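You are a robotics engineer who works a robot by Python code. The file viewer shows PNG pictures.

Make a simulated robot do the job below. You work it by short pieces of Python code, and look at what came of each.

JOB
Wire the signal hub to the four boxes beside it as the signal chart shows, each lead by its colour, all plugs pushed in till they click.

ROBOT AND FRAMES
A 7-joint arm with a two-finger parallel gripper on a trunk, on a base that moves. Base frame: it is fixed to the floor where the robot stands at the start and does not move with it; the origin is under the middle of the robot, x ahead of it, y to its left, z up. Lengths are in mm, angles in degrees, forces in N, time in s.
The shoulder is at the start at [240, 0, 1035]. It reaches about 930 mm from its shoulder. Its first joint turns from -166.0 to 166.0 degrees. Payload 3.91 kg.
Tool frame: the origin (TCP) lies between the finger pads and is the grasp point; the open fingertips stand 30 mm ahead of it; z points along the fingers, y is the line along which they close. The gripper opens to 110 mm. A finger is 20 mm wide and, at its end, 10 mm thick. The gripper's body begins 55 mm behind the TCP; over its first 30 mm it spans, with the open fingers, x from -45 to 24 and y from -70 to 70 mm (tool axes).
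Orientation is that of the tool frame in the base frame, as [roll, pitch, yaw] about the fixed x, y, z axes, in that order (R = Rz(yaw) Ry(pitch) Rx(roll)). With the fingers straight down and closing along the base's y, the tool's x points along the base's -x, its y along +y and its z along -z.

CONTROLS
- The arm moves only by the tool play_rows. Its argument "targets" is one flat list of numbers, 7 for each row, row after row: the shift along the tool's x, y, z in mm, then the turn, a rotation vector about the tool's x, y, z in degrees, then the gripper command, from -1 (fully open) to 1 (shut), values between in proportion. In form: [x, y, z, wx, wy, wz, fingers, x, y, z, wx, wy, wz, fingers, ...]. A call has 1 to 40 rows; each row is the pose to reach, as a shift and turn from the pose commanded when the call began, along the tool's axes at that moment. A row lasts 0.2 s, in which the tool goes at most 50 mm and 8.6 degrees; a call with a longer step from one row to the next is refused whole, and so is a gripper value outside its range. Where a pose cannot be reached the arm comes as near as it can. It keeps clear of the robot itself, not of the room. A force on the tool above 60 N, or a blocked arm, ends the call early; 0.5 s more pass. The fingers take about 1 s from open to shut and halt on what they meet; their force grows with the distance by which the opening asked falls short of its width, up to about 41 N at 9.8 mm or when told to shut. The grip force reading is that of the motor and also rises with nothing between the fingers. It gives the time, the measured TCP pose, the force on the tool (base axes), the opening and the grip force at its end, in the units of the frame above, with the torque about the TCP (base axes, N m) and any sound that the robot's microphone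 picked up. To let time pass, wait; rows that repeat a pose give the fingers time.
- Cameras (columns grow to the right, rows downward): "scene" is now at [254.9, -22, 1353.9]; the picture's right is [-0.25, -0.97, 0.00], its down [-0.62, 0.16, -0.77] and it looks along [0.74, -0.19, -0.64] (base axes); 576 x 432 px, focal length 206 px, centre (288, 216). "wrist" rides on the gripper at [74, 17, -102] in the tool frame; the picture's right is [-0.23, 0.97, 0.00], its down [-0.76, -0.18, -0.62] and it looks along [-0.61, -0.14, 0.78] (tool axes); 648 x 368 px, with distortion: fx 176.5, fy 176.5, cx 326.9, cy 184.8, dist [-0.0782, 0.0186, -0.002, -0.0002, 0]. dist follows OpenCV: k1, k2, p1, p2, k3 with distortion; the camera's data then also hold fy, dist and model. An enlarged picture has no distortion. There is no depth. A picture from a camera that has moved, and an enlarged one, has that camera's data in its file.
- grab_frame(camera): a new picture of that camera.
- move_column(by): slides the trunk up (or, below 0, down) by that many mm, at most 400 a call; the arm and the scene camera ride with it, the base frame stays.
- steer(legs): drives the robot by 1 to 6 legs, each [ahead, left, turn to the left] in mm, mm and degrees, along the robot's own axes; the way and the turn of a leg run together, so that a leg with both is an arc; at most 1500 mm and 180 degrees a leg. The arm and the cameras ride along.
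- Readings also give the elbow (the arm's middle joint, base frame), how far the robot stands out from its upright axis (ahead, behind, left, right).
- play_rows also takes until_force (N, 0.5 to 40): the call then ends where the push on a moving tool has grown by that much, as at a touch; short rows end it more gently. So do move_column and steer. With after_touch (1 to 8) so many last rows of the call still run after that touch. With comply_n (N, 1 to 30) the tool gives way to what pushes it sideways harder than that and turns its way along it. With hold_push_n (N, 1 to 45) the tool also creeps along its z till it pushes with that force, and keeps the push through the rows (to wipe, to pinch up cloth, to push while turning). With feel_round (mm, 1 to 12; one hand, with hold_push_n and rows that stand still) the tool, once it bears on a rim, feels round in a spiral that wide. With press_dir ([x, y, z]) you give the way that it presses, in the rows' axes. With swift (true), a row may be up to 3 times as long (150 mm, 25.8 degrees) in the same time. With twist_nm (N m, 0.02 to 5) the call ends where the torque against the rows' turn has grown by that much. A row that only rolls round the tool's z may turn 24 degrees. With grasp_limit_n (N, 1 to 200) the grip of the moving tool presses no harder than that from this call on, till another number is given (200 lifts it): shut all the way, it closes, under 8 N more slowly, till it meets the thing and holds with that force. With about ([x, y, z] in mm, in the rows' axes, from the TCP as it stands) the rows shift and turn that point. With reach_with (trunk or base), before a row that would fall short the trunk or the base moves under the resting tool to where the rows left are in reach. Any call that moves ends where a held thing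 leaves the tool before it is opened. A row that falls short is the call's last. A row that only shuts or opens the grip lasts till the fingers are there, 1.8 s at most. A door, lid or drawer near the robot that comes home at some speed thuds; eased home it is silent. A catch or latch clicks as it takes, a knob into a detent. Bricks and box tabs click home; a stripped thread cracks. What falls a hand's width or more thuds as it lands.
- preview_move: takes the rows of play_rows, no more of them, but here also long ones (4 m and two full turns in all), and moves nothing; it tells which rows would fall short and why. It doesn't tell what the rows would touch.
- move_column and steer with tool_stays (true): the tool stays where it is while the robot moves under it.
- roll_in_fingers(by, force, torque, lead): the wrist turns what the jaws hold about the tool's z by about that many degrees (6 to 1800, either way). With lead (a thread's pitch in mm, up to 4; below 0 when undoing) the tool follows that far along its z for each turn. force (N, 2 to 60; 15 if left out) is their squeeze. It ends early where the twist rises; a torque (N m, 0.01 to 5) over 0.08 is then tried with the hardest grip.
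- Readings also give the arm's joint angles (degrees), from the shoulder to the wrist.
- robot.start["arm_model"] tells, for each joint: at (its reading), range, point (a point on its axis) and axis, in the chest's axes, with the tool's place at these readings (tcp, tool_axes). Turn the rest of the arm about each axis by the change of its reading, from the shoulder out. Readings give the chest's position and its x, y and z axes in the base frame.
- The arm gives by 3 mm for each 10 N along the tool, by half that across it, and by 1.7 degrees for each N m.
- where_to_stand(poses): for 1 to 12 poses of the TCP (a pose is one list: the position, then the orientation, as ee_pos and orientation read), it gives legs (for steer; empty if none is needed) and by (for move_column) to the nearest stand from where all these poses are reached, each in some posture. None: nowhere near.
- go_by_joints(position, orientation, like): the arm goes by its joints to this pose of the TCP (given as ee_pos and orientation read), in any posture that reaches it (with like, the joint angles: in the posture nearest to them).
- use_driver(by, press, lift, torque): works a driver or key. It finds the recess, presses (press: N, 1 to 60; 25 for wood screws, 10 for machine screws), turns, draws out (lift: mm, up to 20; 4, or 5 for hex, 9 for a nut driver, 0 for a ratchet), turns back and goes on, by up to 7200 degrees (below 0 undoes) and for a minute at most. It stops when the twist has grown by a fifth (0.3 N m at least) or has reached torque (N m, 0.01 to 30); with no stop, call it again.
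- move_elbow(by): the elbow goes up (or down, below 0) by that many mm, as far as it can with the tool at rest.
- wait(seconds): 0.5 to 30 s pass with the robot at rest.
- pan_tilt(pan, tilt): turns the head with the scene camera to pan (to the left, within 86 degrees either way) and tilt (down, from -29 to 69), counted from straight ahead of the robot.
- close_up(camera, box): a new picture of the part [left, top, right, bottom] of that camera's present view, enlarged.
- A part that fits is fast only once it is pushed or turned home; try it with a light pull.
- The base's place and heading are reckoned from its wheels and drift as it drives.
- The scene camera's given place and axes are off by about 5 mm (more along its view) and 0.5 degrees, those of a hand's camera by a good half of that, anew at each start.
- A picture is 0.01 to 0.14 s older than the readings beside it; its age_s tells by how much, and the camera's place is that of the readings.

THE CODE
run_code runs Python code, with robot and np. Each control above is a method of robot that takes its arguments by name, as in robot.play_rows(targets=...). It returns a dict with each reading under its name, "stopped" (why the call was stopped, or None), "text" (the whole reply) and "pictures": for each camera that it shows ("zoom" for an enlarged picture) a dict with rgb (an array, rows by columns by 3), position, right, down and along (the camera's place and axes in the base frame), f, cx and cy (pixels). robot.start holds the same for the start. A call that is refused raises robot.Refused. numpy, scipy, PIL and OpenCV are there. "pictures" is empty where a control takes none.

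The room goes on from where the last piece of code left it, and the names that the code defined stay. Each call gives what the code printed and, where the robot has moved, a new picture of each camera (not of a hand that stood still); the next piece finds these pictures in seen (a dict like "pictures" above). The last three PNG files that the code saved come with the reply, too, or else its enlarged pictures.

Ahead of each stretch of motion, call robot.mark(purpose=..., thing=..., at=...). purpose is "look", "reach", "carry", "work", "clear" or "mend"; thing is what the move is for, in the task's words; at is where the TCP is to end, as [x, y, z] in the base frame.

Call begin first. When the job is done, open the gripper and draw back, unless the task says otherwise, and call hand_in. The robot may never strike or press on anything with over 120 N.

Request:
begin()

```text
The code runs in /workdir/runs/start0.
time: 0.0
ee_pos: [387.5, -397.9, 1152.7]
orientation: [-180.0, 0.0, 180.0]
wrist_force: [-0.4, -0.7, 0.8]
moment: [0.02, 0.0, -0.01]
opening: 110.0
finger_force: 0.0
joint angles: [14.1, 116.1, 62.3, 96.2, 58.8, 111.6, 57.1]
elbow: [539.3, -106.2, 1208.5]
trunk travel left (down, up): [-550.0, 132.0]
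robot x, y, heading: [-0.5, -2.8, 0.1]
stands out: [613.0, 340.0, 340.0, 469.0]
chest position: [140.5, -0.7, 1034.4]
chest axes: [[1.0, 0.0, 0.0], [0.0, 1.0, 0.0], [0.0, 0.0, 1.0]]
head pan, tilt: [-14.5, 40.1]
at 0 s; pictures: scene, wrist
```

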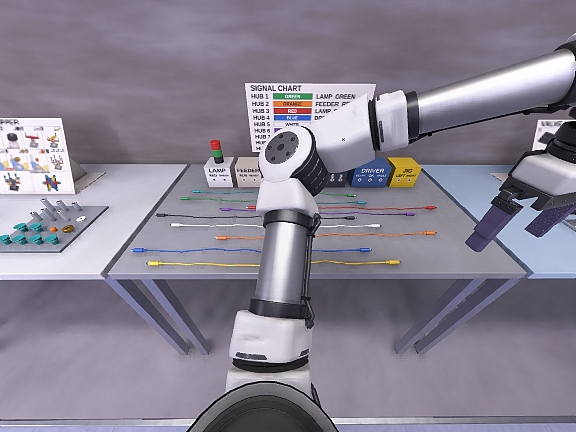

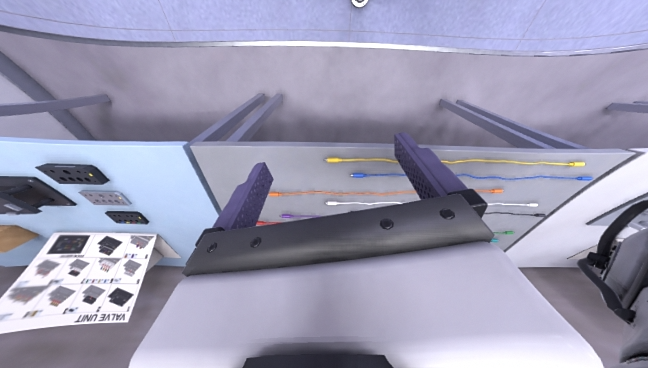

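```python
print(robot.start.keys())
print(robot.start['text'])
print(robot.start['arm_model'])
for k,v in robot.start['pictures'].items():
    print(k,{a:b for a,b in v.items() if a!='rgb'})
r=robot.close_up(camera='scene',box=[230,70,390,190])
r=robot.close_up(camera='scene',box=[110,130,290,290])
r=robot.close_up(camera='scene',box=[280,140,480,290])
```

```text
dict_keys(['stopped', 'text', 'time', 'ee_pos', 'orientation', 'wrist_force', 'moment', 'opening', 'finger_force', 'joint angles', 'elbow', 'trunk travel left (down, up)', 'robot x, y, heading', 'stands out', 'chest position', 'chest axes', 'head pan, tilt', 'pictures', 'arm_model'])
time: 0.0
ee_pos: [387.5, -397.9, 1152.7]
orientation: [-180.0, 0.0, 180.0]
wrist_force: [-0.4, -0.7, 0.8]
moment: [0.02, 0.0, -0.01]
opening: 110.0
finger_force: 0.0
joint angles: [14.1, 116.1, 62.3, 96.2, 58.8, 111.6, 57.1]
elbow: [539.3, -106.2, 1208.5]
trunk travel left (down, up): [-550.0, 132.0]
robot x, y, heading: [-0.5, -2.8, 0.1]
stands out: [613.0, 340.0, 340.0, 469.0]
chest position: [140.5, -0.7, 1034.4]
chest axes: [[1.0, 0.0, 0.0], [0.0, 1.0, 0.0], [0.0, 0.0, 1.0]]
head pan, tilt: [-14.5, 40.1]
{'at': [14.05, 116.07, 62.32, 96.16, 58.8, 111.56, 57.15], 'range': [[-164.0, 164.0], [-66.0, 124.0], [-147.0, 147.0], [2.0, 147.0], [-164.0, 164.0], [-115.0, 115.0], [-172.0, 172.0]], 'point': [[100.0, 0.0, 100.0], [100.0, 0.0, 0.0], [194.1, -23.6, 47.5], [399.1, -107.1, 172.9], [370.0, -207.8, 232.3], [246.6, -399.1, 322.3], [246.6, -399.1, 252.3]], 'axis': [[0.0, 0.0, -1.0], [-0.2428, -0.9701, 0.0], [0.8714, -0.2181, 0.4395], [0.2648, -0.5451, -0.7955], [-0.5042, -0.7814, 0.3676], [0.8403, -0.5421, 0.0], [-0.0001, -0.0001, -1.0]], 'slides': [False, False, False, False, False, False, False], 'tcp': [246.6, -399.1, 117.3], 'tool_axes':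 [[-1.0, -0.0004, 0.0001], [-0.0004, 1.0, -0.0001], [-0.0001, -0.0001, -1.0]]}
scene {'position': array([ 254.9,  -22. , 1353.9]), 'right': array([-0.2506, -0.9681,  0.    ]), 'down': array([-0.6232,  0.1613, -0.7653]), 'along': array([ 0.7408, -0.1917, -0.6437]), 'f': 206.1, 'cx': 288.0, 'cy': 216.0, 'age_s': 0.039}
wrist {'position': array([ 313. , -380.8, 1255.3]), 'right': array([2.263e-01, 9.740e-01, 6.000e-04]), 'down': array([ 0.7617, -0.1773,  0.6232]), 'along': array([ 0.6072, -0.1407, -0.782 ]), 'f': 176.5, 'cx': 326.9, 'cy': 184.8, 'fy': 176.5, 'dist': array([-0.0782,  0.0186, -0.002 , -0.0002,  0.    ]), 'model': 'radial', 'age_s': 0.016}
at 0 s; pictures: 002_zoom.png, 003_zoom.png, 004_zoom.png
```

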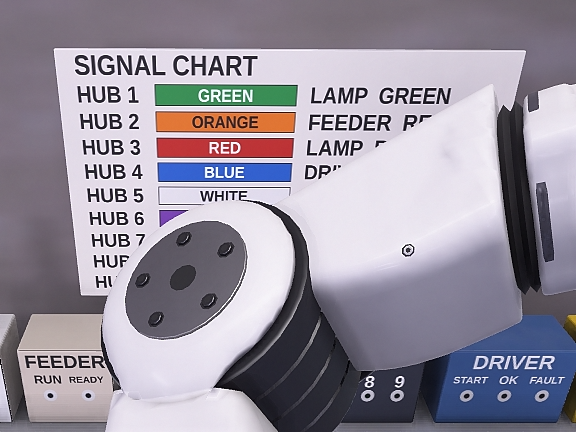

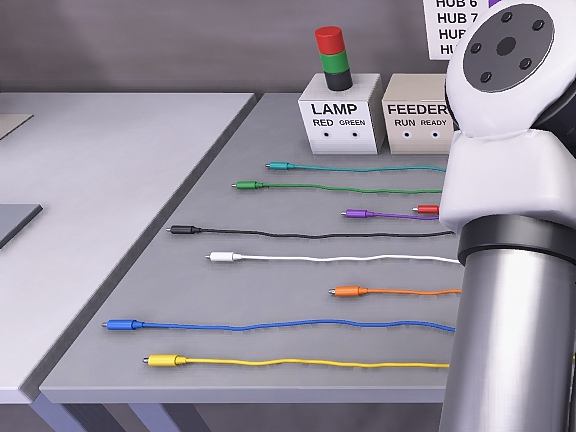

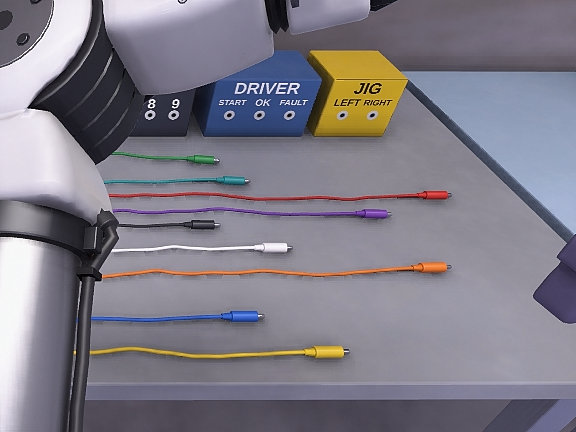

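```python
import cv2
from PIL import Image
from scipy.spatial.transform import Rotation as Rot
np.set_printoptions(precision=2,suppress=True,linewidth=160)
def ray(p,u,v):
    if 'dist' in p and p.get('dist') is not None and np.any(p['dist']):
        K=np.array([[p['f'],0,p['cx']],[0,p.get('fy',p['f']),p['cy']],[0,0,1.]])
        xy=cv2.undistortPointsIter(np.array([[[u,v]]],float),K,np.array(p['dist'],float),None,None,(3,100,1e-9))[0,0]
    else:
        xy=[(u-p['cx'])/p['f'],(v-p['cy'])/p.get('fy',p['f'])]
    d=np.array(p['right'])*xy[0]+np.array(p['down'])*xy[1]+np.array(p['along'])
    return np.array(p['position'],float),d/np.linalg.norm(d)
def tri(*rs):
    A=np.zeros((3,3));b=np.zeros(3)
    for o,d in rs:
        M=np.eye(3)-np.outer(d,d);A+=M;b+=M@o
    X=np.linalg.solve(A,b)
    return X,[float(np.linalg.norm(np.cross(X-o,d))) for o,d in rs]
def onz(p,u,v,z):
    o,d=ray(p,u,v);return o+d*(z-o[2])/d[2]
def proj(p,X):
    X=np.atleast_2d(X)-p['position']
    c=np.stack([X@p['right'],X@p['down'],X@p['along']],1)
    if p.get('dist') is not None:
        K=np.array([[p['f'],0,p['cx']],[0,p.get('fy',p['f']),p['cy']],[0,0,1.]])
        return cv2.projectPoints(c,np.zeros(3),np.zeros(3),K,np.array(p['dist'],float))[0][:,0]
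    return np.stack([p['cx']+p['f']*c[:,0]/c[:,2],p['cy']+p.get('fy',p['f'])*c[:,1]/c[:,2]],1)
S0=robot.start['pictures']['scene'];W0=robot.start['pictures']['wrist']
for n,a,b in [('FL',(105,277),(636,150)),('FR',(528,277),(190,144)),('yelL',(154,264),(577,164)),('yelR',(393,263),(334,160)),('bluL',(139,250),(584,178)),('bluR',(365,250),(358,175.5)),('orR',(430,233),(276,195))]:
    print(n,tri(ray(S0,*a),ray(W0,*b)))
r=robot.close_up(camera='wrist',box=[250,120,450,250])
print({a:b for a,b in r['pictures']['zoom'].items() if a!='rgb'}, r['pictures']['zoom']['rgb'].shape)
```

```text
FL (array([718.88, 404.79, 834.55]), [0.6375121455312016, 0.6375121455313532])
FR (array([ 417.28, -782.44,  833.81]), [4.14970598375329, 4.149705983753344])
yelL (array([717.3 , 267.65, 853.06]), [0.11660879464522536, 0.11660879464540921])
yelR (array([ 542.9 , -415.62,  858.16]), [2.2794276618976594, 2.2794276618974054])
bluL (array([784.24, 324.57, 853.82]), [1.8516263129185837, 1.85162631291866])
bluR (array([ 606.27, -361.  ,  859.32]), [1.3867016180688705, 1.386701618068876])
orR (array([ 612.82, -604.21,  869.11]), [2.8393906964006943, 2.839390696400741])
{'position': array([ 313. , -380.8, 1255.3]), 'right': array([0.23, 0.97, 0.  ]), 'down': array([ 0.76, -0.18,  0.62]), 'along': array([ 0.61, -0.14, -0.78]), 'f': 482.7, 'cx': 255.3, 'cy': 184.4, 'age_s': 0.016} (372, 648, 3)
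at 0 s; pictures: 005_zoom.png
```

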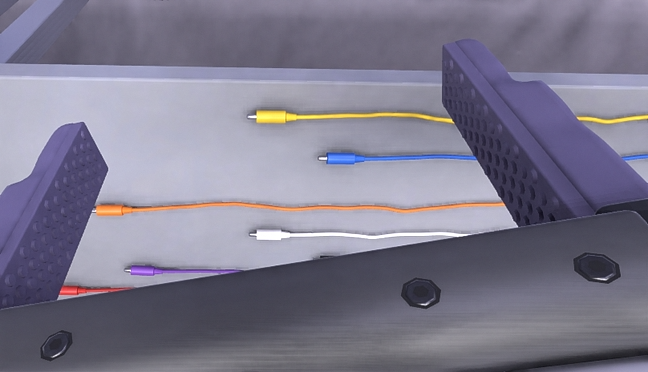

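```python
ZT=850
a=onz(S0,105,277,ZT);b=onz(S0,528,277,ZT);print(a,b,np.linalg.norm(a-b),np.degrees(np.arctan2(*(a-b)[[0,1]])))
yaw0=np.radians(-14.5)
def T(X): 
    c,s=np.cos(yaw0),np.sin(yaw0);return np.array([c*X[0]+s*X[1],-s*X[0]+c*X[1],X[2]])
for n,(u,v) in dict(FL=(105,277),FR=(528,277),BL=(191,164),BR=(445,165),lampL=(208,187),lampR=(233,187),jigL=(391,187),jigR=(416,187),drvL=(352,187),drvR=(388,187),yelL=(154,264),yelR=(393,263),tealL=(198,191.5),tealR=(362,202.5),grnL=(186,198),grnR=(351,196),redR=(431,208)).items():
    X=onz(S0,u,v,ZT);print(n,X,T(X))
print(T(S0['position']))
r=robot.close_up(camera='scene',box=[200,130,296,202])
r=robot.close_up(camera='scene',box=[325,130,421,202])
r=robot.close_up(camera='scene',box=[120,215,216,287])
```

```text
[705.91 392.39 850.  ] [ 408.08 -758.15  850.  ] 1188.4681886942587 14.512886665048358
FL [705.91 392.39 850.  ] [585.17 556.64 850.  ]
FR [ 408.08 -758.15  850.  ] [ 584.91 -631.83  850.  ]
BL [1391.03  227.63  850.  ] [1289.73  568.67  850.  ]
BR [ 1035.85 -1096.83   850.  ] [1277.48 -802.53  850.  ]
lampL [1125.19  129.71  850.  ] [1056.88  407.31  850.  ]
lampR [1096.62   19.32  850.  ] [1056.85  293.27  850.  ]
jigL [ 916.01 -678.38  850.  ] [1056.69 -427.42  850.  ]
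jigR [ 887.44 -788.77  850.  ] [1056.66 -541.45  850.  ]
drvL [ 960.59 -506.16  850.  ] [1056.73 -249.53  850.  ]
drvR [ 919.44 -665.13  850.  ] [1056.69 -413.73  850.  ]
yelL [719.97 269.39 850.  ] [629.58 441.07 850.  ]
yelR [ 544.97 -421.15  850.  ] [ 633.06 -271.28  850.  ]
tealL [1097.56  171.16  850.  ] [1019.75  440.52  850.  ]
tealR [ 842.06 -488.79  850.  ] [ 937.62 -262.39  850.  ]
grnL [1057.88  216.76  850.  ] [969.92 474.73 850.  ]
grnR [ 896.17 -467.36  850.  ] [ 984.64 -228.09  850.  ]
redR [ 740.02 -735.73  850.  ] [ 900.66 -527.01  850.  ]
[ 252.29   42.52 1353.9 ]
at 0 s; pictures: 006_zoom.png, 007_zoom.png, 008_zoom.png
```

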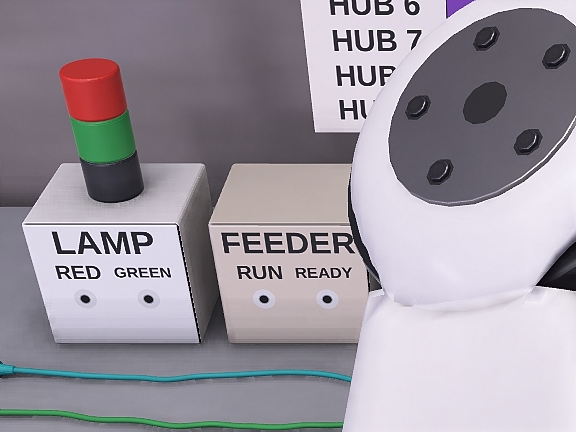

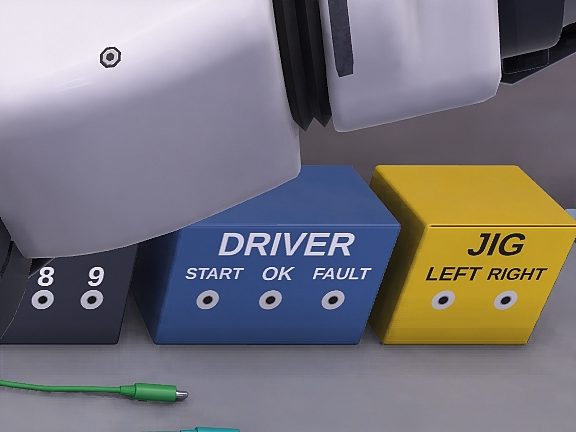

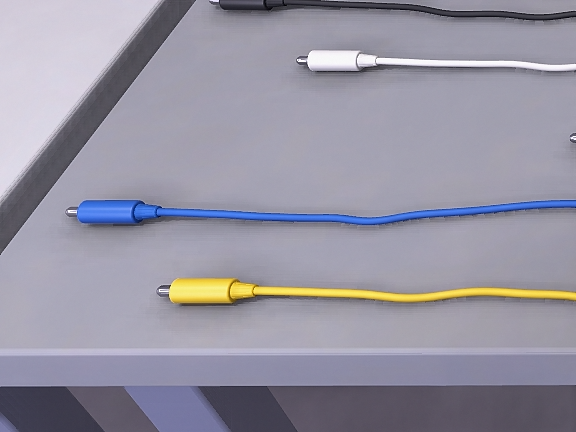

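```python
from scipy.optimize import least_squares
AM=robot.start['arm_model']
Q0=np.array(AM['at']);PT=np.array(AM['point']);AX=np.array(AM['axis']);AX/=np.linalg.norm(AX,axis=1)[:,None]
LIM=np.array(AM['range'])
TCP0=np.array(AM['tcp']);R0=np.array(AM['tool_axes']).T
def rotm(a,t):
    K=np.array([[0,-a[2],a[1]],[a[2],0,-a[0]],[-a[1],a[0],0]]);return np.eye(3)+np.sin(t)*K+(1-np.cos(t))*K@K
def fk(q):
    R=np.eye(3);t=np.zeros(3);pts=[]
    for i in range(7):
        pts.append(R@PT[i]+t)
        Ri=rotm(AX[i],np.radians(q[i]-Q0[i]));ti=PT[i]-Ri@PT[i]
        t=R@ti+t;R=R@Ri
    return R@TCP0+t,R@R0,np.array(pts)
def ik(p,R,q0,wmid=0.02):
    mid=LIM.mean(1);half=(LIM[:,1]-LIM[:,0])/2
    def f(q):
        a,b,_=fk(q)
        return np.r_[a-p,Rot.from_matrix(b@R.T).as_rotvec()*300,wmid*30*((q-mid)/half)**3]
    s=least_squares(f,np.clip(q0,LIM[:,0]+1,LIM[:,1]-1),bounds=(LIM[:,0],LIM[:,1]))
    return s.x,np.linalg.norm(s.fun[:6])
def Rz(a): return Rot.from_euler('z',a,degrees=True).as_matrix()
def toolR(yaw,th,side='B'):
    # yaw: direction of the pin; th: lean of the fingers toward the pin
    t=np.radians(th);z=np.array([np.sin(t),0,-np.cos(t)]);x=np.array([-np.cos(t),0,-np.sin(t)])
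    if side=='A':x=-x
    return Rz(yaw)@np.stack([x,np.cross(z,x),z],1)
pl=dict(tealL=(198,191.5),tealR=(362,202.5),grnL=(186,198),grnR=(351,196),redL=(243,209),redR=(431,208),purL=(228,210),purR=(410,214),blkL=(162,215),blkR=(350,218),whL=(177,225),whR=(375,226),orL=(223,238),orR=(430,233),bluL=(139,250),bluR=(365,250),yelL=(154,264),yelR=(393,263))
PL={k:T(onz(S0,*v,857)) for k,v in pl.items()}
for k,v in PL.items():print(k,v)
for side in 'BA':
  for X0,H in [(190,1100)]:
    ch=np.array([X0+140,-50,H]);print(side,X0,H)
    for n,p,yaw in [(k,v+[0,0,20],90 if k[-1]=='L' else -90) for k,v in PL.items()]+[('s%d'%y,np.array([1030,y,920]),0) for y in (373,200,50,-100,-250,-400,-507)]:
        best=None
        for q0 in ([-30,100,60,70,50,70,0],[-30,100,60,70,-120,-70,0]) if side=='A' else ([-30,100,60,70,50,70,0],):
            q,e=ik(p-ch,toolR(yaw,30,side),np.array(q0,float))
            print('  ',n,q.round(0),round(e,1),(fk(q)[2][3]+ch).round(0))
```

```text
tealL [1009.09  434.99  857.  ]
tealR [ 928.1  -258.15  857.  ]
grnL [959.95 468.72 857.  ]
grnR [ 974.47 -224.33  857.  ]
redL [885.46 218.07 857.  ]
redR [ 891.66 -519.09  857.  ]
purL [879.2  275.22 857.  ]
purR [ 854.65 -419.85  857.  ]
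blkL [848.94 517.11 857.  ]
blkR [ 831.43 -187.14  857.  ]
whL [793.29 437.68 857.  ]
whR [ 787.9  -265.64  857.  ]
orL [729.44 258.5  857.  ]
orR [ 752.79 -441.91  857.  ]
bluL [677.69 509.04 857.  ]
bluR [ 677.53 -198.65  857.  ]
yelL [624.34 435.53 857.  ]
yelR [ 627.77 -266.92  857.  ]
B 190 1100
   tealL [-55.  90. 100.  43. 113.  78.  97.] 0.0 [ 666.  224. 1093.]
   tealR [ -39.   82.   90.  101.   83.   65. -149.] 0.0 [ 730.  147. 1051.]
   grnL [-64.  91. 100.  53. 114.  78.  96.] 0.0 [ 617.  260. 1097.]
   grnR [ -39.   83.   90.   92.   78.   67. -139.] 0.0 [ 731.  146. 1056.]
   redL [-71.  99. 104. 107. 109.  91.  53.] 0.0 [ 576.  277. 1151.]
   redR [   0.   69.   71.   82.  107.   75. -165.] 0.0 [769. -84. 980.]
   purL [-76.  98. 103. 103. 112.  89.  61.] 0.0 [ 548.  289. 1142.]
   purR [ -18.   95.  101.  103.   83.   49. -172.] 0.0 [ 782.   30. 1124.]
   blkL [-83.  91.  99.  71. 116.  77.  97.] 0.0 [ 508.  303. 1103.]
   blkR [ -57.   82.   93.  123.   86.   65. -153.] 0.0 [ 653.  230. 1046.]
   whL [-94.  94. 100.  97. 117.  82.  83.] 0.0 [ 438.  311. 1119.]
   whR [ -47.   68.   87.  128.  100.   76. -168.] 0.0 [683. 173. 970.]
   orL [-98. 100. 103. 130. 116.  91.  55.] 0.0 [ 417.  307. 1155.]
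   orR [  -3.  124.  126.  114.   57.   18. -172.] 16.8 [ 741.  -63. 1284.]
   bluL [-110.   92.   99.   99.  119.   76.   96.] 0.0 [ 337.  299. 1110.]
   bluR [ -55.  117.  111.  147.   85.   27. -172.] 13.6 [ 643.  201. 1250.]
   yelL [-121.   94.  100.  118.  121.   79.   88.] 0.0 [ 273.  275. 1120.]
   yelR [ -42.  124.  113.  147.   74.   18. -172.] 51.6 [ 679.  131. 1290.]
   s373 [-75.  95.  98.  75.  90.  52. 172.] 47.3 [ 557.  288. 1129.]
   s200 [-72.  90.  90.  91. 101.  62. 159.] 0.0 [ 575.  281. 1097.]
   s50 [-62.  91.  91. 102. 110.  66. 136.] 0.0 [ 628.  253. 1104.]
   s-100 [-46.  92.  92. 104. 115.  72. 118.] 0.0 [ 705.  185. 1110.]
   s-250 [-26.  93.  93.  96. 116.  77. 106.] 0.0 [ 769.   74. 1119.]
   s-400 [ -3.  94.  95.  77. 114.  78. 102.] 0.0 [ 791.  -66. 1120.]
   s-507 [ 16.  93.  96.  53. 113.  77. 107.] 0.0 [ 766. -184. 1114.]
A 190 1100
   tealL [-55.  90.  99.  43. 114.  78. -83.] 0.0 [ 666.  224. 1092.]
   tealL [-55.  83.  83.  43. -50. -84. 101.] 0.0 [ 665.  223. 1061.]
   tealR [-39.  79.  87. 101.  86.  68.  31.] 0.0 [ 727.  144. 1032.]
   tealR [ -39.   75.   84.  101.  -91.  -72. -150.] 0.0 [ 724.  140. 1010.]
   grnL [-64.  90.  99.  53. 115.  78. -83.] 0.0 [ 617.  260. 1095.]
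   grnL [-65.  84.  86.  53. -53. -84. 100.] 0.0 [ 615.  259. 1063.]
   grnR [-39.  80.  86.  92.  82.  70.  40.] 0.0 [ 729.  143. 1037.]
   grnR [ -38.   76.   83.   92.  -95.  -73. -140.] 0.0 [ 727.  140. 1019.]
   redL [ -72.   98.  103.  107.  110.   93. -126.] 0.0 [ 575.  278. 1144.]
   redL [-72.  97. 102. 107. -69. -93.  54.] 0.0 [ 574.  279. 1139.]
   redR [-2. 79. 84. 82. 95. 65. 13.] 0.0 [ 785.  -71. 1036.]
   redR [  13.   52.   42.   82.  -51.  -93. -156.] 0.0 [ 719. -138.  901.]
   purL [ -77.   97.  102.  103.  113.   90. -118.] 0.0 [ 547.  290. 1136.]
   purL [-77.  95. 101. 103. -66. -92.  62.] 0.0 [ 545.  292. 1127.]
   purR [-19.  79.  88. 103.  97.  65.   8.] 0.0 [ 775.   35. 1031.]
   purR [ -18.   95.  101.  103.  -97.  -49. -172.] 0.0 [ 782.   30. 1124.]
   blkL [-83.  91.  98.  71. 117.  77. -83.] 0.0 [ 508.  303. 1099.]
   blkL [-84.  85.  90.  71. -55. -82. 100.] 0.0 [ 505.  302. 1067.]
   blkR [-57.  79.  91. 123.  87.  68.  27.] 0.0 [ 651.  228. 1030.]
   blkR [ -57.   76.   90.  123.  -92.  -70. -154.] 0.0 [ 649.  225. 1016.]
   whL [-94.  93. 100.  97. 118.  82. -97.] 0.0 [ 437.  311. 1115.]
   whL [-95.  89.  96.  97. -59. -86.  85.] 0.0 [ 434.  312. 1093.]
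   whR [-47.  78.  92. 128.  95.  66.  10.] 0.0 [ 695.  185. 1026.]
   whR [ -47.   64.   85.  128.  -78.  -80. -167.] 0.0 [677. 163. 944.]
   orL [ -98.   98.  102.  130.  116.   92. -124.] 0.0 [ 414.  308. 1145.]
   orL [-98.  98. 102. 130. -63. -92.  56.] 0.0 [ 414.  309. 1145.]
   orR [-17.  79.  90. 117. 105.  65. -11.] 0.0 [ 778.   21. 1033.]
   orR [  -3.  124.  126.  114. -123.  -18. -172.] 16.8 [ 741.  -63. 1284.]
   bluL [-111.   91.   98.   99.  120.   77.  -84.] 0.0 [ 336.  299. 1103.]
   bluL [-111.   87.   94.   99.  -57.  -81.   99.] 0.0 [ 333.  298. 1078.]
   bluR [-63.  91. 101. 147.  93.  53.   7.] 13.5 [ 627.  254. 1102.]
   bluR [ -55.  117.  111.  147.  -95.  -27. -172.] 13.5 [ 643.  200. 1251.]
   yelL [-121.   93.   99.  118.  122.   80.  -91.] 0.0 [ 272.  275. 1113.]
   yelL [-122.   90.   97.  118.  -57.  -83.   90.] 0.0 [ 270.  274. 1096.]
   yelR [-32. 124. 115. 147. 103.  21. -27.] 33.1 [ 706.   88. 1289.]
   yelR [ -42.  124.  113.  147. -106.  -18. -172.] 51.5 [ 679.  131. 1290.]
   s373 [-71.  84.  80.  62.  95.  66.  11.] 0.0 [ 580.  277. 1066.]
   s373 [-75.  95.  98.  75. -90. -52. 172.] 47.3 [ 557.  288. 1129.]
   s200 [-72.  84.  85.  91. 105.  67. -20.] 0.0 [ 576.  279. 1068.]
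   s200 [-72.  87.  87.  91. -77. -65. 159.] 0.0 [ 575.  281. 1081.]
   s50 [-62.  87.  88. 102. 113.  70. -43.] 0.0 [ 628.  252. 1081.]
   s50 [-62.  87.  88. 102. -68. -69. 137.] 0.0 [ 628.  252. 1085.]
   s-100 [-46.  90.  90. 104. 116.  74. -61.] 0.0 [ 705.  185. 1098.]
   s-100 [-46.  88.  89. 104. -62. -76. 120.] 0.0 [ 705.  185. 1088.]
   s-250 [-26.  92.  92.  96. 117.  78. -73.] 0.0 [ 769.   75. 1112.]
   s-250 [-26.  89.  89.  96. -60. -81. 108.] 0.0 [ 769.   75. 1093.]
   s-400 [ -3.  93.  94.  77. 115.  79. -77.] 0.0 [ 791.  -66. 1116.]
   s-400 [ -3.  88.  88.  77. -59. -83. 105.] 0.0 [ 791.  -65. 1091.]
   s-507 [ 16.  92.  95.  53. 114.  77. -73.] 0.0 [ 766. -184. 1111.]
   s-507 [ 16.  87.  83.  53. -55. -82. 110.] 0.0 [ 766. -184. 1082.]
at 0 s; pictures: none, as the robot has not moved
```

```python
RT=Rz(-14.5)
def B(X): return RT@np.array(X,float)
d=B([170,-40,0])[:2]-np.array([-0.5,-2.8]);th=np.radians(-14.6)
V=np.array([[np.sin(th)/th,-(1-np.cos(th))/th],[(1-np.cos(th))/th,np.sin(th)/th]])
al=np.linalg.solve(V,d);print(al)
robot.mark(purpose='reach',thing='green lead',at=B([940,-190,990]).round(0).tolist())
r=robot.steer(legs=[[float(al[0]),float(al[1]),-14.6]]);print(r['text'])
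r=robot.move_column(by=75)
r=robot.pan_tilt(pan=0,tilt=45);print(r['text'])
```

```text
[164.23 -58.31]
time: 1.8
ee_pos: [427.3, -563.9, 1152.1]
orientation: [180.0, 0.0, 165.3]
wrist_force: [0.3, -0.6, 0.0]
moment: [0.02, -0.02, 0.0]
opening: 110.0
finger_force: 0.1
joint angles: [14.0, 116.1, 62.3, 96.2, 58.8, 111.6, 57.1]
elbow: [649.1, -318.3, 1206.0]
trunk travel left (down, up): [-550.0, 132.0]
robot x, y, heading: [152.5, -75.6, -14.6]
stands out: [613.0, 340.0, 340.0, 469.0]
chest position: [289.3, -113.2, 1035.6]
chest axes: [[0.9673, -0.2536, -0.0002], [0.2536, 0.9673, 0.0], [0.0002, -0.0001, 1.0]]
head pan, tilt: [-14.5, 40.1]
time: 4.4
ee_pos: [426.4, -564.2, 1226.2]
orientation: [180.0, 0.0, 165.3]
wrist_force: [-0.4, 0.2, -0.7]
moment: [0.03, 0.02, -0.02]
opening: 110.0
finger_force: 0.1
joint angles: [14.0, 116.0, 62.3, 96.2, 58.8, 111.5, 57.2]
elbow: [646.4, -318.5, 1285.2]
trunk travel left (down, up): [-625.0, 57.0]
robot x, y, heading: [156.2, -77.9, -14.6]
stands out: [613.0, 340.0, 340.0, 469.0]
chest position: [289.9, -113.3, 1110.8]
chest axes: [[0.9672, -0.2539, 0.0], [0.2539, 0.9672, 0.0], [0.0, 0.0, 1.0]]
head pan, tilt: [0.0, 44.9]
at 4 s; pictures: scene, wrist
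```

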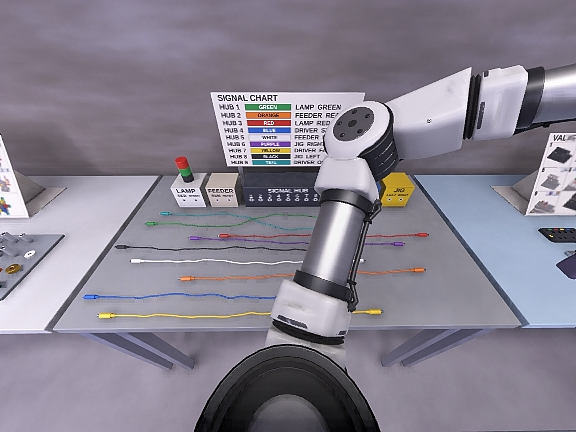

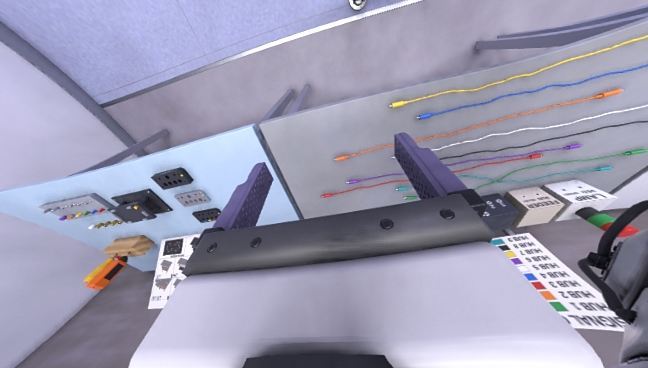

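```python
S1=seen['scene'];W1=seen['wrist']
print({a:b for a,b in S1.items() if a!='rgb'})
Z1a=robot.close_up(camera='scene',box=[210,85,346,187])['pictures']['zoom']
Z1b=robot.close_up(camera='scene',box=[155,140,331,272])['pictures']['zoom']
Z1c=robot.close_up(camera='scene',box=[70,190,290,340])['pictures']['zoom']
```

```text
{'position': array([ 400.2, -143.1, 1421.7]), 'right': array([-0.25, -0.97,  0.  ]), 'down': array([-0.68,  0.18, -0.71]), 'along': array([ 0.69, -0.18, -0.71]), 'f': 206.1, 'cx': 288.0, 'cy': 216.0, 'age_s': 0.023}
at 4 s; pictures: 013_zoom.png, 014_zoom.png, 015_zoom.png
```

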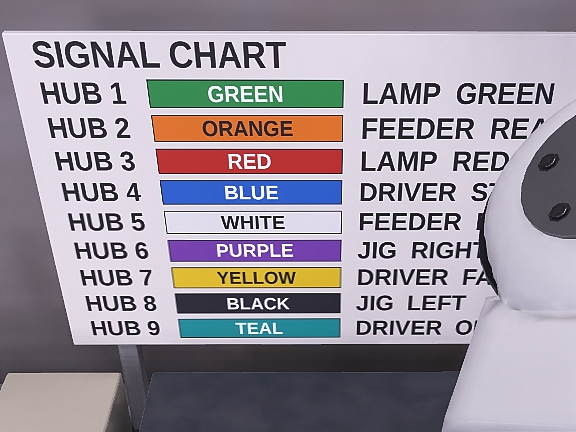

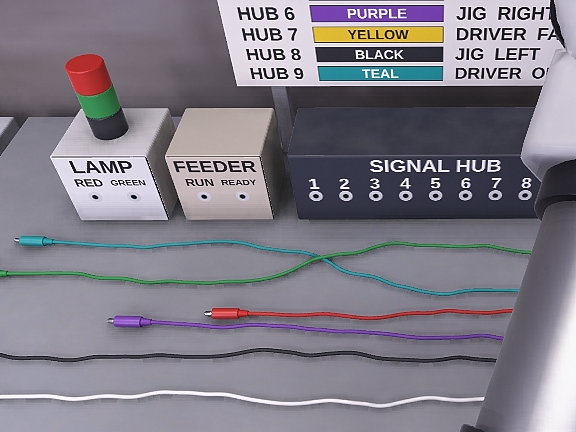

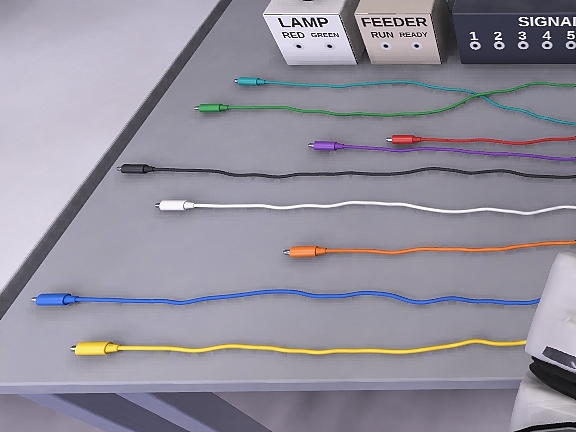

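```python
def zoom(cam,u,v,k=6):
    W,H=(576,432) if cam=='scene' else (648,368)
    w,h=W/k,H/k
    l=int(round(min(max(u-w/2,0),W-w)));t=int(round(min(max(v-h/2,0),H-h)))
    return robot.close_up(camera=cam,box=[l,t,int(round(l+w)),int(round(t+h))])['pictures']['zoom']
Z1d=zoom('scene',275,215);Z1e=zoom('scene',190,205);Z1f=zoom('scene',405,220)
for z in (Z1d,Z1e,Z1f):print({a:b for a,b in z.items() if a!='rgb'})
```

```text
{'position': array([ 400.2, -143.1, 1421.7]), 'right': array([-0.25, -0.97,  0.  ]), 'down': array([-0.68,  0.18, -0.71]), 'along': array([ 0.69, -0.18, -0.71]), 'f': 1236.5, 'cx': 366.0, 'cy': 222.0, 'age_s': 0.023}
{'position': array([ 400.2, -143.1, 1421.7]), 'right': array([-0.25, -0.97,  0.  ]), 'down': array([-0.68,  0.18, -0.71]), 'along': array([ 0.69, -0.18, -0.71]), 'f': 1236.5, 'cx': 876.0, 'cy': 282.0, 'age_s': 0.023}
{'position': array([ 400.2, -143.1, 1421.7]), 'right': array([-0.25, -0.97,  0.  ]), 'down': array([-0.68,  0.18, -0.71]), 'along': array([ 0.69, -0.18, -0.71]), 'f': 1236.5, 'cx': -414.0, 'cy': 192.0, 'age_s': 0.023}
at 4 s; pictures: 016_zoom.png, 017_zoom.png, 018_zoom.png
```

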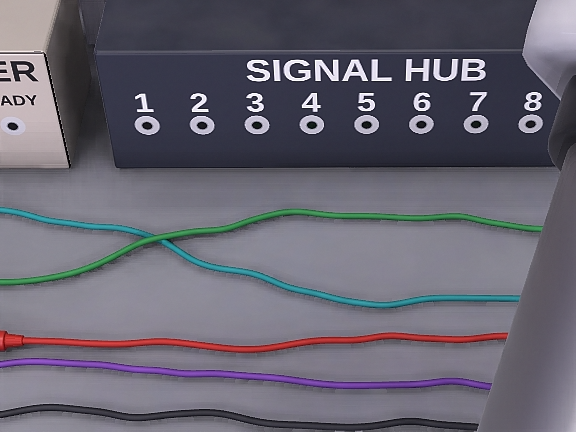

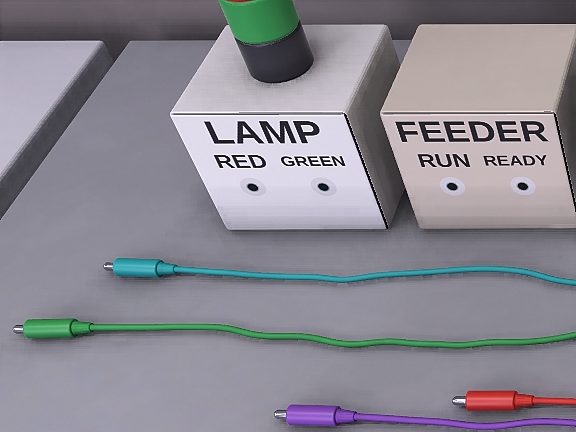

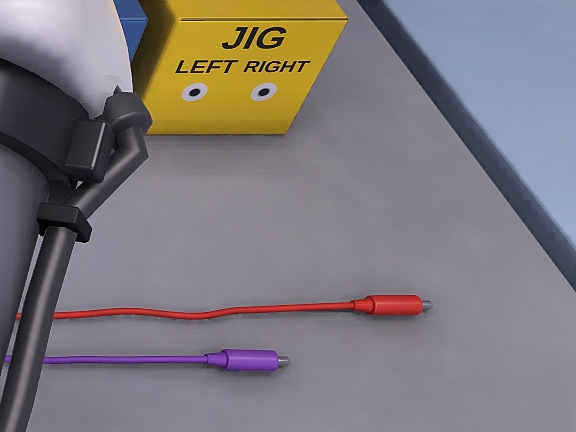

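```python
def s0(l,t,x,y): return ray(S0,l+x/6,t+y/6)
for n,a,b in [('lampRED',s0(200,130,85,299),ray(Z1e,252.5,186.5)),('lampGRN',s0(200,130,148.5,299),ray(Z1e,323,186.5)),('run',s0(200,130,264,299),ray(Z1e,452,186)),('ready',s0(200,130,327.5,299),ray(Z1e,522.5,186)),
 ('hub8',s0(325,130,42.5,299.5),ray(Z1d,530.5,124)),('jigL',s0(325,130,443,299.5),ray(Z1f,194.5,92)),('jigR',s0(325,130,505.5,299.5),ray(Z1f,264,92)),
 ('lampBL',s0(200,130,53,343),ray(Z1e,226,229)),('lampTL',s0(200,130,23,224),ray(Z1e,171,113)),('jigBR',s0(325,130,526,343),ray(Z1f,286,134))]:
    X,e=tri(a,b);print(n,T(X),np.round(e,1))
for n,a,b in [('redR',ray(Z1f,397,305),ray(W1,327,195)),('purR',ray(Z1f,252,360),ray(W1,354,181)),('redL',ray(Z1e,490,400),ray(W1,535,155)),('purL',ray(Z1e,312,415),ray(W1,574,146))]:
    X,e=tri(a,b);print(n,T(X),np.round(e,1))
for n,z,pts in [('teal',Z1e,[(103,266),(115,267),(161,268),(178,269)]),('green',Z1e,[(13,328),(25,329),(74,329),(93,328)]),('red',Z1f,[(432,304),(422,304),(371,305),(352,306)])]:
    print(n,[T(onz(z,*p,857)) for p in pts])
print(T(onz(Z1e,226,229,850)),T(onz(Z1e,387,229,850)),T(onz(Z1f,286,134,850)),T(onz(Z1d,116,167,850)))
Zw=zoom('wrist',405,195,4)
```

```text
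lampRED [1036.49  362.79  899.56] [0.7 0.7]
lampGRN [1035.73  316.72  900.02] [0.8 0.8]
run [1036.56  233.61  899.48] [0.7 0.7]
ready [1035.91  187.68  899.86] [0.8 0.8]
hub8 [1040.95 -149.08  896.27] [0.7 0.7]
jigL [1044.87 -442.32  893.78] [0.7 0.7]
jigR [1044.67 -487.95  893.84] [0.6 0.6]
lampBL [1039.09  395.88  860.41] [0.2 0.2]
lampTL [1037.45  392.42  958.12] [0.7 0.7]
jigBR [1043.73 -516.7   857.3 ] [0.6 0.6]
redR [ 889.41 -516.65  862.37] [0.3 0.3]
purR [ 847.87 -414.51  864.37] [0.2 0.2]
redL [893.77 189.2  852.1 ] [2.2 2.2]
purL [883.18 290.84 853.81] [0.8 0.8]
teal [array([1007.35,  466.2 ,  857.  ]), array([1006.38,  457.92,  857.  ]), array([1005.31,  427.4 ,  857.  ]), array([1004.32,  415.9 ,  857.  ])]
green [array([951.94, 497.97, 857.  ]), array([951.05, 490.07, 857.  ]), array([950.93, 459.53, 857.  ]), array([951.73, 448.06, 857.  ])]
red [array([ 894.12, -542.16,  857.  ]), array([ 894.15, -536.23,  857.  ]), array([ 893.5 , -505.62,  857.  ]), array([ 892.78, -494.02,  857.  ])]
[1050.69  404.2   850.  ] [1050.23  293.95  850.  ] [1051.93 -522.26  850.  ] [1051.58  130.59  850.  ]
at 4 s; pictures: 019_zoom.png
```

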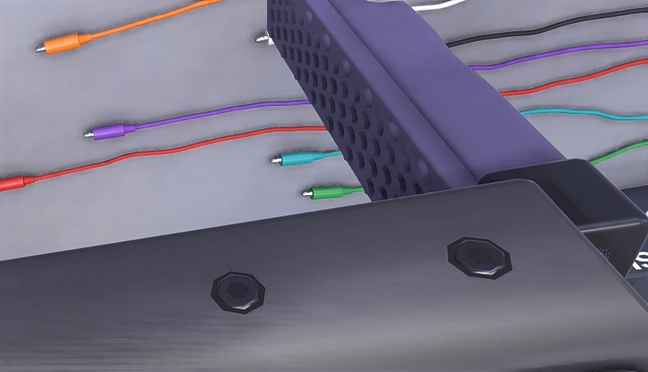

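```python
def pose(r): return np.array(r['ee_pos'],float),Rot.from_euler('xyz',r['orientation'],degrees=True).as_matrix()
p1,R1=pose(r if 'ee_pos' in r else robot.start)
print(p1, R1.T@(W1['position']-p1), R1.T@W1['right'],R1.T@W1['down'],R1.T@W1['along'])
def tray(p,u,v,P,R):
    o,d=ray(p,u,v);return R.T@(o-P),R.T@d
def hit(od,ax,val):
    o,d=od;return o+d*(val-o[ax])/d[ax]
for n,uv in dict(barL=(204,231),barR=(470,194),barL2=(184,274),barR2=(492,238),whL=(131,358),whR=(600,362)).items():
    od=tray(W1,*uv,p1,R1);print(n,hit(od,2,-55),hit(od,0,24))
Zf1=zoom('wrist',425,165,4);Zf2=zoom('wrist',245,195,4)
Zg=zoom('wrist',410,195,6)
```

```text
[ 426.4 -564.2 1226.2] [  72.76   18.44 -104.7 ] [-0.23  0.97 -0.  ] [-0.76 -0.18 -0.62] [-0.61 -0.14  0.78]
barL [ 19.85 -54.42 -55.  ] [ 24.  -48.7 -58.9]
barR [ 16.67  63.6  -55.  ] [ 24.   57.7 -61.5]
barL2 [ -19.19 -101.94  -55.  ] [ 24.   -45.4  -78.34]
barR2 [-20.02  85.08 -55.  ] [ 24.    53.46 -78.58]
whL [-429.61 -639.45  -55.  ] [ 24.   -45.42 -99.88]
whR [-629.56  509.99  -55.  ] [  24.     52.57 -101.25]
at 4 s; pictures: 020_zoom.png, 021_zoom.png, 022_zoom.png
```

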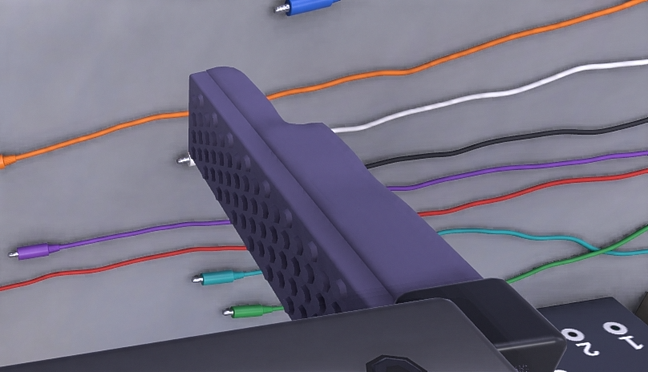

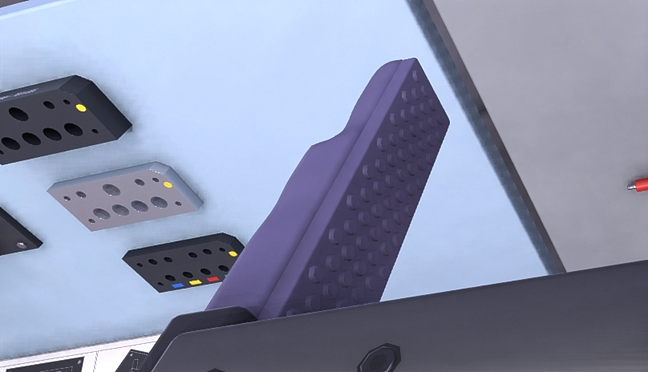

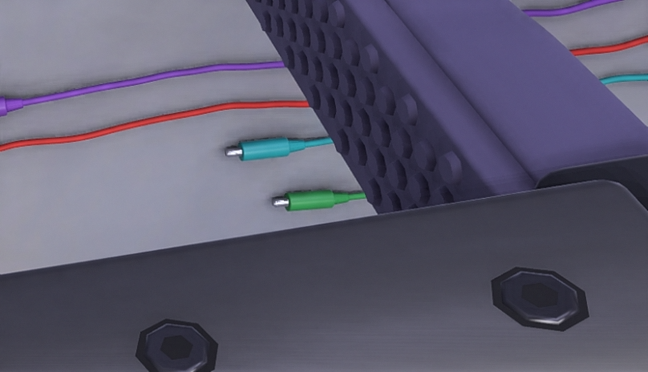

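```python
g=robot.grab_frame(camera='wrist');print(g.keys());print(g['text'])
w=g['pictures']['wrist'];print({a:b for a,b in w.items() if a!='rgb'})
P0,Rs=pose(robot.start)
CP=Rs.T@(W0['position']-P0);CR=Rs.T@np.stack([W0['right'],W0['down'],W0['along']],1);print(CP,CR)
def tcam(z):
    d=dict(z);d['position']=CP;d['right'],d['down'],d['along']=CR.T;return d
for z,X,uv in [(Zf1,(10,55,30),(189,74)),(Zf1,(-10,55,30),(189,160)),(Zf2,(10,-55,30),(415,58)),(Zf2,(-10,-55,30),(449,122))]:
    print(X,proj(tcam(z),np.array(X,float)),uv,hit(ray(tcam(z),*uv),2,30))
```

```text
dict_keys(['stopped', 'text', 'taken', 'pictures'])
taken
{'position': array([ 360.7, -527.9, 1330.9]), 'right': array([0.47, 0.88, 0.  ]), 'down': array([ 0.69, -0.37,  0.62]), 'along': array([ 0.55, -0.29, -0.78]), 'f': 176.5, 'cx': 326.9, 'cy': 184.8, 'fy': 176.5, 'dist': array([-0.08,  0.02, -0.  , -0.  ,  0.  ]), 'model': 'radial', 'age_s': 0.033}
[  74.5   17.1 -102.6] [[-0.23 -0.76 -0.61]
 [ 0.97 -0.18 -0.14]
 [-0.   -0.62  0.78]]
(10, 55, 30) [[180.31  72.46]] (189, 74) [ 9.23 56.77 30.  ]
(-10, 55, 30) [[180.24 154.23]] (189, 160) [-12.02  56.95  30.  ]
(10, -55, 30) [[410.64  53.91]] (415, 58) [  8.74 -54.52  30.  ]
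(-10, -55, 30) [[446.43 121.44]] (449, 122) [-10.32 -54.46  30.  ]
at 4 s; pictures: none, as the robot has not moved
```

```python
from scipy.ndimage import gaussian_filter1d
from scipy.spatial.transform import Slerp
ST={'r':r}
def upd(r): ST['r']=r;return r
def cur():
    p,R=pose(ST['r']);return RT.T@p,RT.T@R      # table axes
def gcmd(op): return float(np.clip(1-2*op/110,-1,1))
ST['g']=-1.0
def mkrows(wps,v=42,w=7.5,smooth=0.07,tail=0,start=None,gspan=(0,0.7)):
    # wps: list of (pos,R) in table axes ; returns poses
    p0,R0_=start if start is not None else cur()
    P=[p0]+[np.array(a[0],float) for a in wps];Rr=[R0_]+[a[1] for a in wps]
    L=[max(np.linalg.norm(P[i+1]-P[i])/v,np.degrees(Rot.from_matrix(Rr[i+1]@Rr[i].T).magnitude())/w,1e-3) for i in range(len(wps))]
    s=np.r_[0,np.cumsum(L)];n=400;ss=np.linspace(0,s[-1],n)
    pp=np.stack([np.interp(ss,s,np.array(P)[:,k]) for k in range(3)],1)
    qq=Slerp(s,Rot.from_matrix(np.array(Rr)))(ss).as_quat()
    for i in range(1,n):
        if qq[i]@qq[i-1]<0:qq[i]*=-1
    if len(wps)>1 and smooth>0:
        sg=min(smooth*n,0.45*min(L)/s[-1]*n);m=min(int(4*sg)+1,n-1)
        def sm(a):
            e=np.r_[2*a[0]-a[m:0:-1],a,2*a[-1]-a[-2:-m-2:-1]];return gaussian_filter1d(e,sg,axis=0)[m:-m]
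        pp=sm(pp);qq=sm(qq)
    rr=Rot.from_quat(qq)
    ds=np.maximum(np.linalg.norm(np.diff(pp,axis=0),axis=1)/v,np.degrees((rr[1:]*rr[:-1].inv()).magnitude())/w)+1e-9
    c=np.r_[0,np.cumsum(ds)]
    N=max(int(np.ceil(c[-1]+2)),2)
    while True:
        vel=np.minimum(1,np.minimum(np.arange(1,N+1),np.arange(N,0,-1))/3.0);st=vel/vel.sum()*c[-1]
        if st.max()<=1.0:break
        N+=1
    t=np.minimum(np.cumsum(st),c[-1])
    out_p=np.stack([np.interp(t,c,pp[:,k]) for k in range(3)],1);out_R=Slerp(c,rr)(t).as_matrix()
    return [(a,b) for a,b in zip(out_p,out_R)]+[(out_p[-1],out_R[-1])]*tail
def flat(ps,gs,start=None):
    p0,R0_=start if start is not None else cur();o=[]
    for (p,R),g in zip(ps,gs):
        o+=list(R0_.T@(p-p0))+list(np.degrees(Rot.from_matrix(R0_.T@R).as_rotvec()))+[g]
    return [float(x) for x in o]
def brief(r):
    p,R=pose(r);p=RT.T@p;R=RT.T@R
    print('t',r['time'],'tcp',p,'yaw %.1f lean %.1f'%(np.degrees(np.arctan2(R[1,0],R[0,0])),np.degrees(np.arccos(-R[2,2]))),'F',RT.T@np.array(r['wrist_force']),'open',r['opening'],'grip',r['finger_force'],'stop',r['stopped'])
    print('   q',r['joint angles'],'elbow',(RT.T@np.array(r['elbow'])).round(0),'chest',(RT.T@np.array(r['chest position'])).round(1))
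    known=('time','ee_pos','orientation','wrist_force','moment','opening','finger_force','joint angles','elbow','trunk travel','robot x','stands out','chest','head pan')
    for l in r['text'].split('\n'):
        if not l.startswith(known):print('   >>',l)
def go(wps,op=None,preview=False,v=42,w=7.5,tail=0,smooth=0.07,**kw):
    ps=mkrows(wps,v=v,w=w,tail=tail,smooth=smooth)
    g=ST['g'] if op is None else gcmd(op)
    gs=[ST['g']+(g-ST['g'])*min(1,(i+1)/max(1,min(5,len(ps)-1))) for i in range(len(ps))]
    f=flat(ps,gs)
    if preview:
        print(len(ps),robot.preview_move(targets=f)['text']);return
    r=upd(robot.play_rows(targets=f,**kw));ST['g']=g;brief(r);return r
def mark(purpose,thing,p): robot.mark(purpose=purpose,thing=thing,at=[float(x) for x in B(p).round(0)])
TH=30
def RA(yaw,th=None): return toolR(yaw,TH if th is None else th,'A')
def dirv(yaw): return np.array([np.cos(np.radians(yaw)),np.sin(np.radians(yaw)),0])
UP=np.array([0,0,1.])
hov=np.array([970,-210,975.])
go([(hov,RA(-90))],op=30,preview=True)
```

```text
15 every row is in reach
at 4 s; pictures: scene, wrist
```

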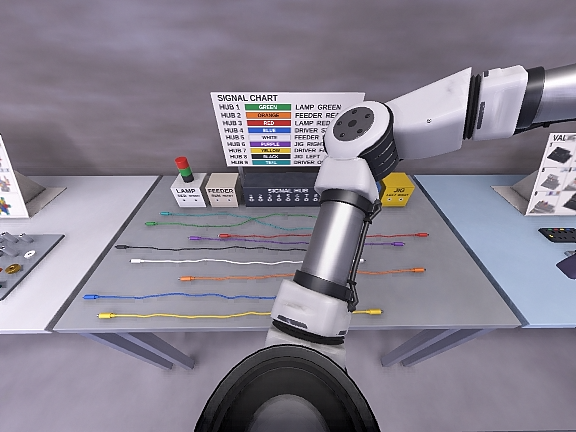

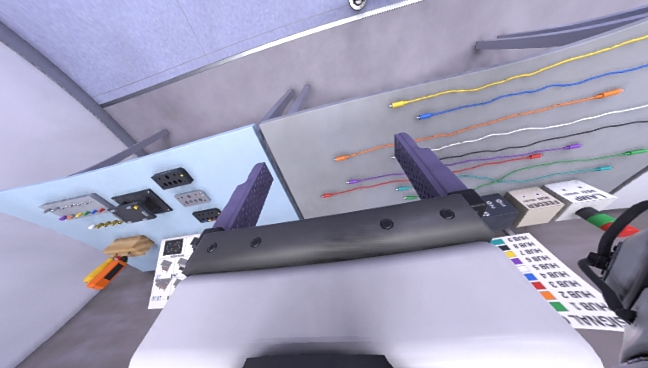

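```python
mark('reach','green lead, right plug',hov)
r=go([(hov,RA(-90))],op=30)
print(r['pictures'].keys())
```

```text
t 7.9 tcp [ 971.38 -208.63  977.1 ] yaw -90.0 lean 30.1 F [0.31 0.39 0.9 ] open 29.8 grip 0.1 stop None
   q [-36.1, 83.5, 76.9, 87.8, 77.9, 79.4, 39.3] elbow [ 720.  142. 1078.] chest [ 308.6  -38.6 1111. ]
   >> joints allow a turn about the tool's z of: [130.0, -240.0]
dict_keys([])
at 8 s; pictures: scene, wrist
```

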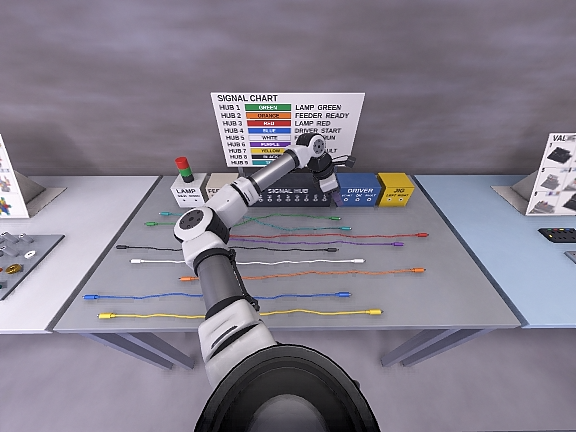

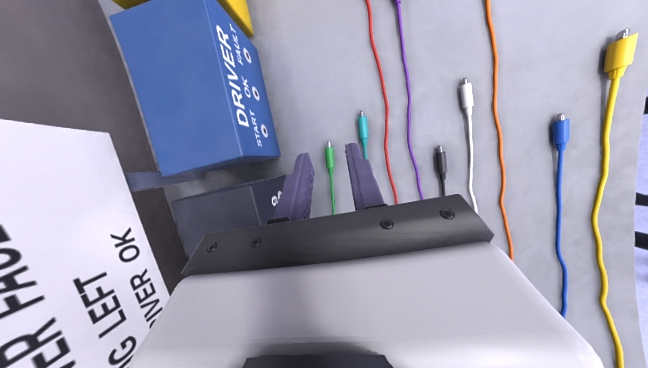

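```python
def TC(z):
    d=dict(z)
    for k in ('position','right','down','along'): d[k]=RT.T@np.array(z[k],float)
    return d
W2=TC(seen['wrist']);S2=TC(seen['scene'])
p,R=cur();print(R.T@(W2['position']-p))
Z2a=TC(zoom('wrist',335,150,6));Z2b=TC(zoom('wrist',265,100,3));Z2s=TC(zoom('scene',360,205,6))
```

```text
[  72.69   18.03 -102.48]
at 8 s; pictures: 028_zoom.png, 029_zoom.png, 030_zoom.png
```

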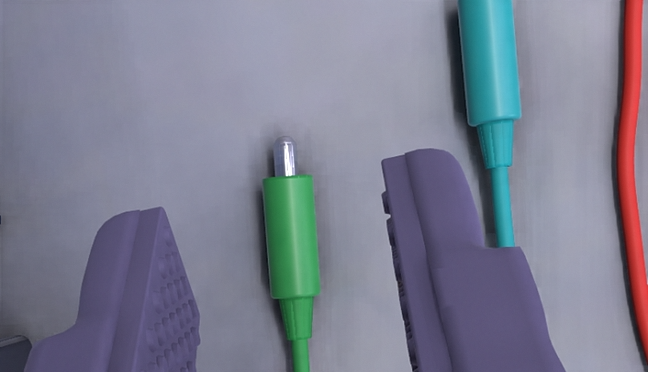

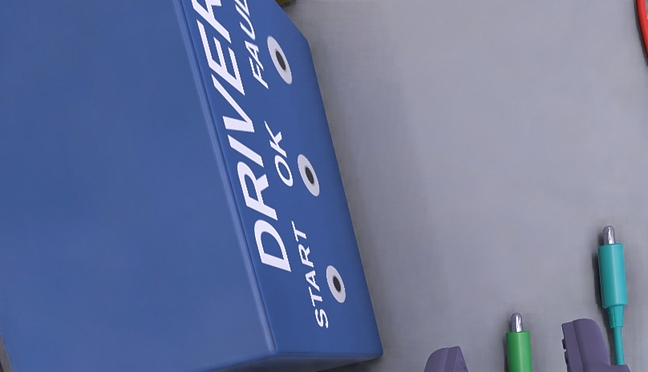

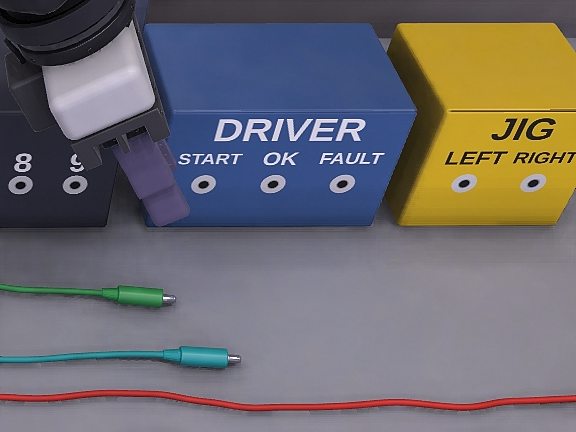

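```python
r=upd(robot.wait(seconds=0.5));brief(r);print(r['ee_pos'],r['orientation'],r['robot x, y, heading'])
w=TC(robot.grab_frame(camera='wrist')['pictures']['wrist']);p,R=cur();print(R.T@(w['position']-p),w['position'],W2['position'])
print(R.T@np.stack([w['right'],w['down'],w['along']],1)-CR)
for n,a,b in [('start',(336,284),(203.5,184.5)),('ok',(308.5,175.5),(273,184)),('fault',(279.5,61),(342.5,184)),('BL',(382,355),(147,226))]:
    print(n,*tri(ray(Z2b,*a),ray(Z2s,*b)))
for n,a,b in [('tip',(283.5,137),(176,299)),('front',(287,179),(162,298)),('rear',(296,296),(117,295))]:
    print(n,*tri(ray(Z2a,*a),ray(Z2s,*b)))
```

```text
t 8.4 tcp [ 971.52 -208.39  977.  ] yaw -90.0 lean 30.1 F [ 0.92 -0.38  1.  ] open 29.8 grip 0.1 stop None
   q [-36.1, 83.5, 77.0, 87.8, 78.0, 79.4, 39.4] elbow [ 720.  142. 1078.] chest [ 308.6  -38.5 1111. ]
   >> mean force: [0.16, 0.03, -0.15]
[888.4, -445.0, 977.0] [179.8, -30.1, -104.5] [156.2, -77.9, -14.6]
[  73.6    18.37 -101.76] [ 953.51 -221.   1102.  ] [ 953.89 -220.08 1102.3 ]
[[-0.  0. -0.]
 [-0. -0. -0.]
 [ 0. -0. -0.]]
start [1044.9  -270.38  893.4 ] [0.5567076999323367, 0.556707699932275]
ok [1045.27 -315.84  893.45] [0.1255906598471378, 0.1255906598471109]
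fault [1046.44 -362.06  892.12] [0.21973942958994153, 0.2197394295899388]
BL [1046.66 -240.    854.77] [0.7352274089199808, 0.7352274089199965]
tip [ 974.15 -245.72  857.87] [0.8124065946939623, 0.81240659469385]
front [ 975.16 -236.62  857.83] [0.48031999445728923, 0.48031999445713514]
rear [ 978.78 -209.17  856.63] [1.1056308877104215, 1.1056308877104177]
at 8 s; pictures: scene, wrist
```

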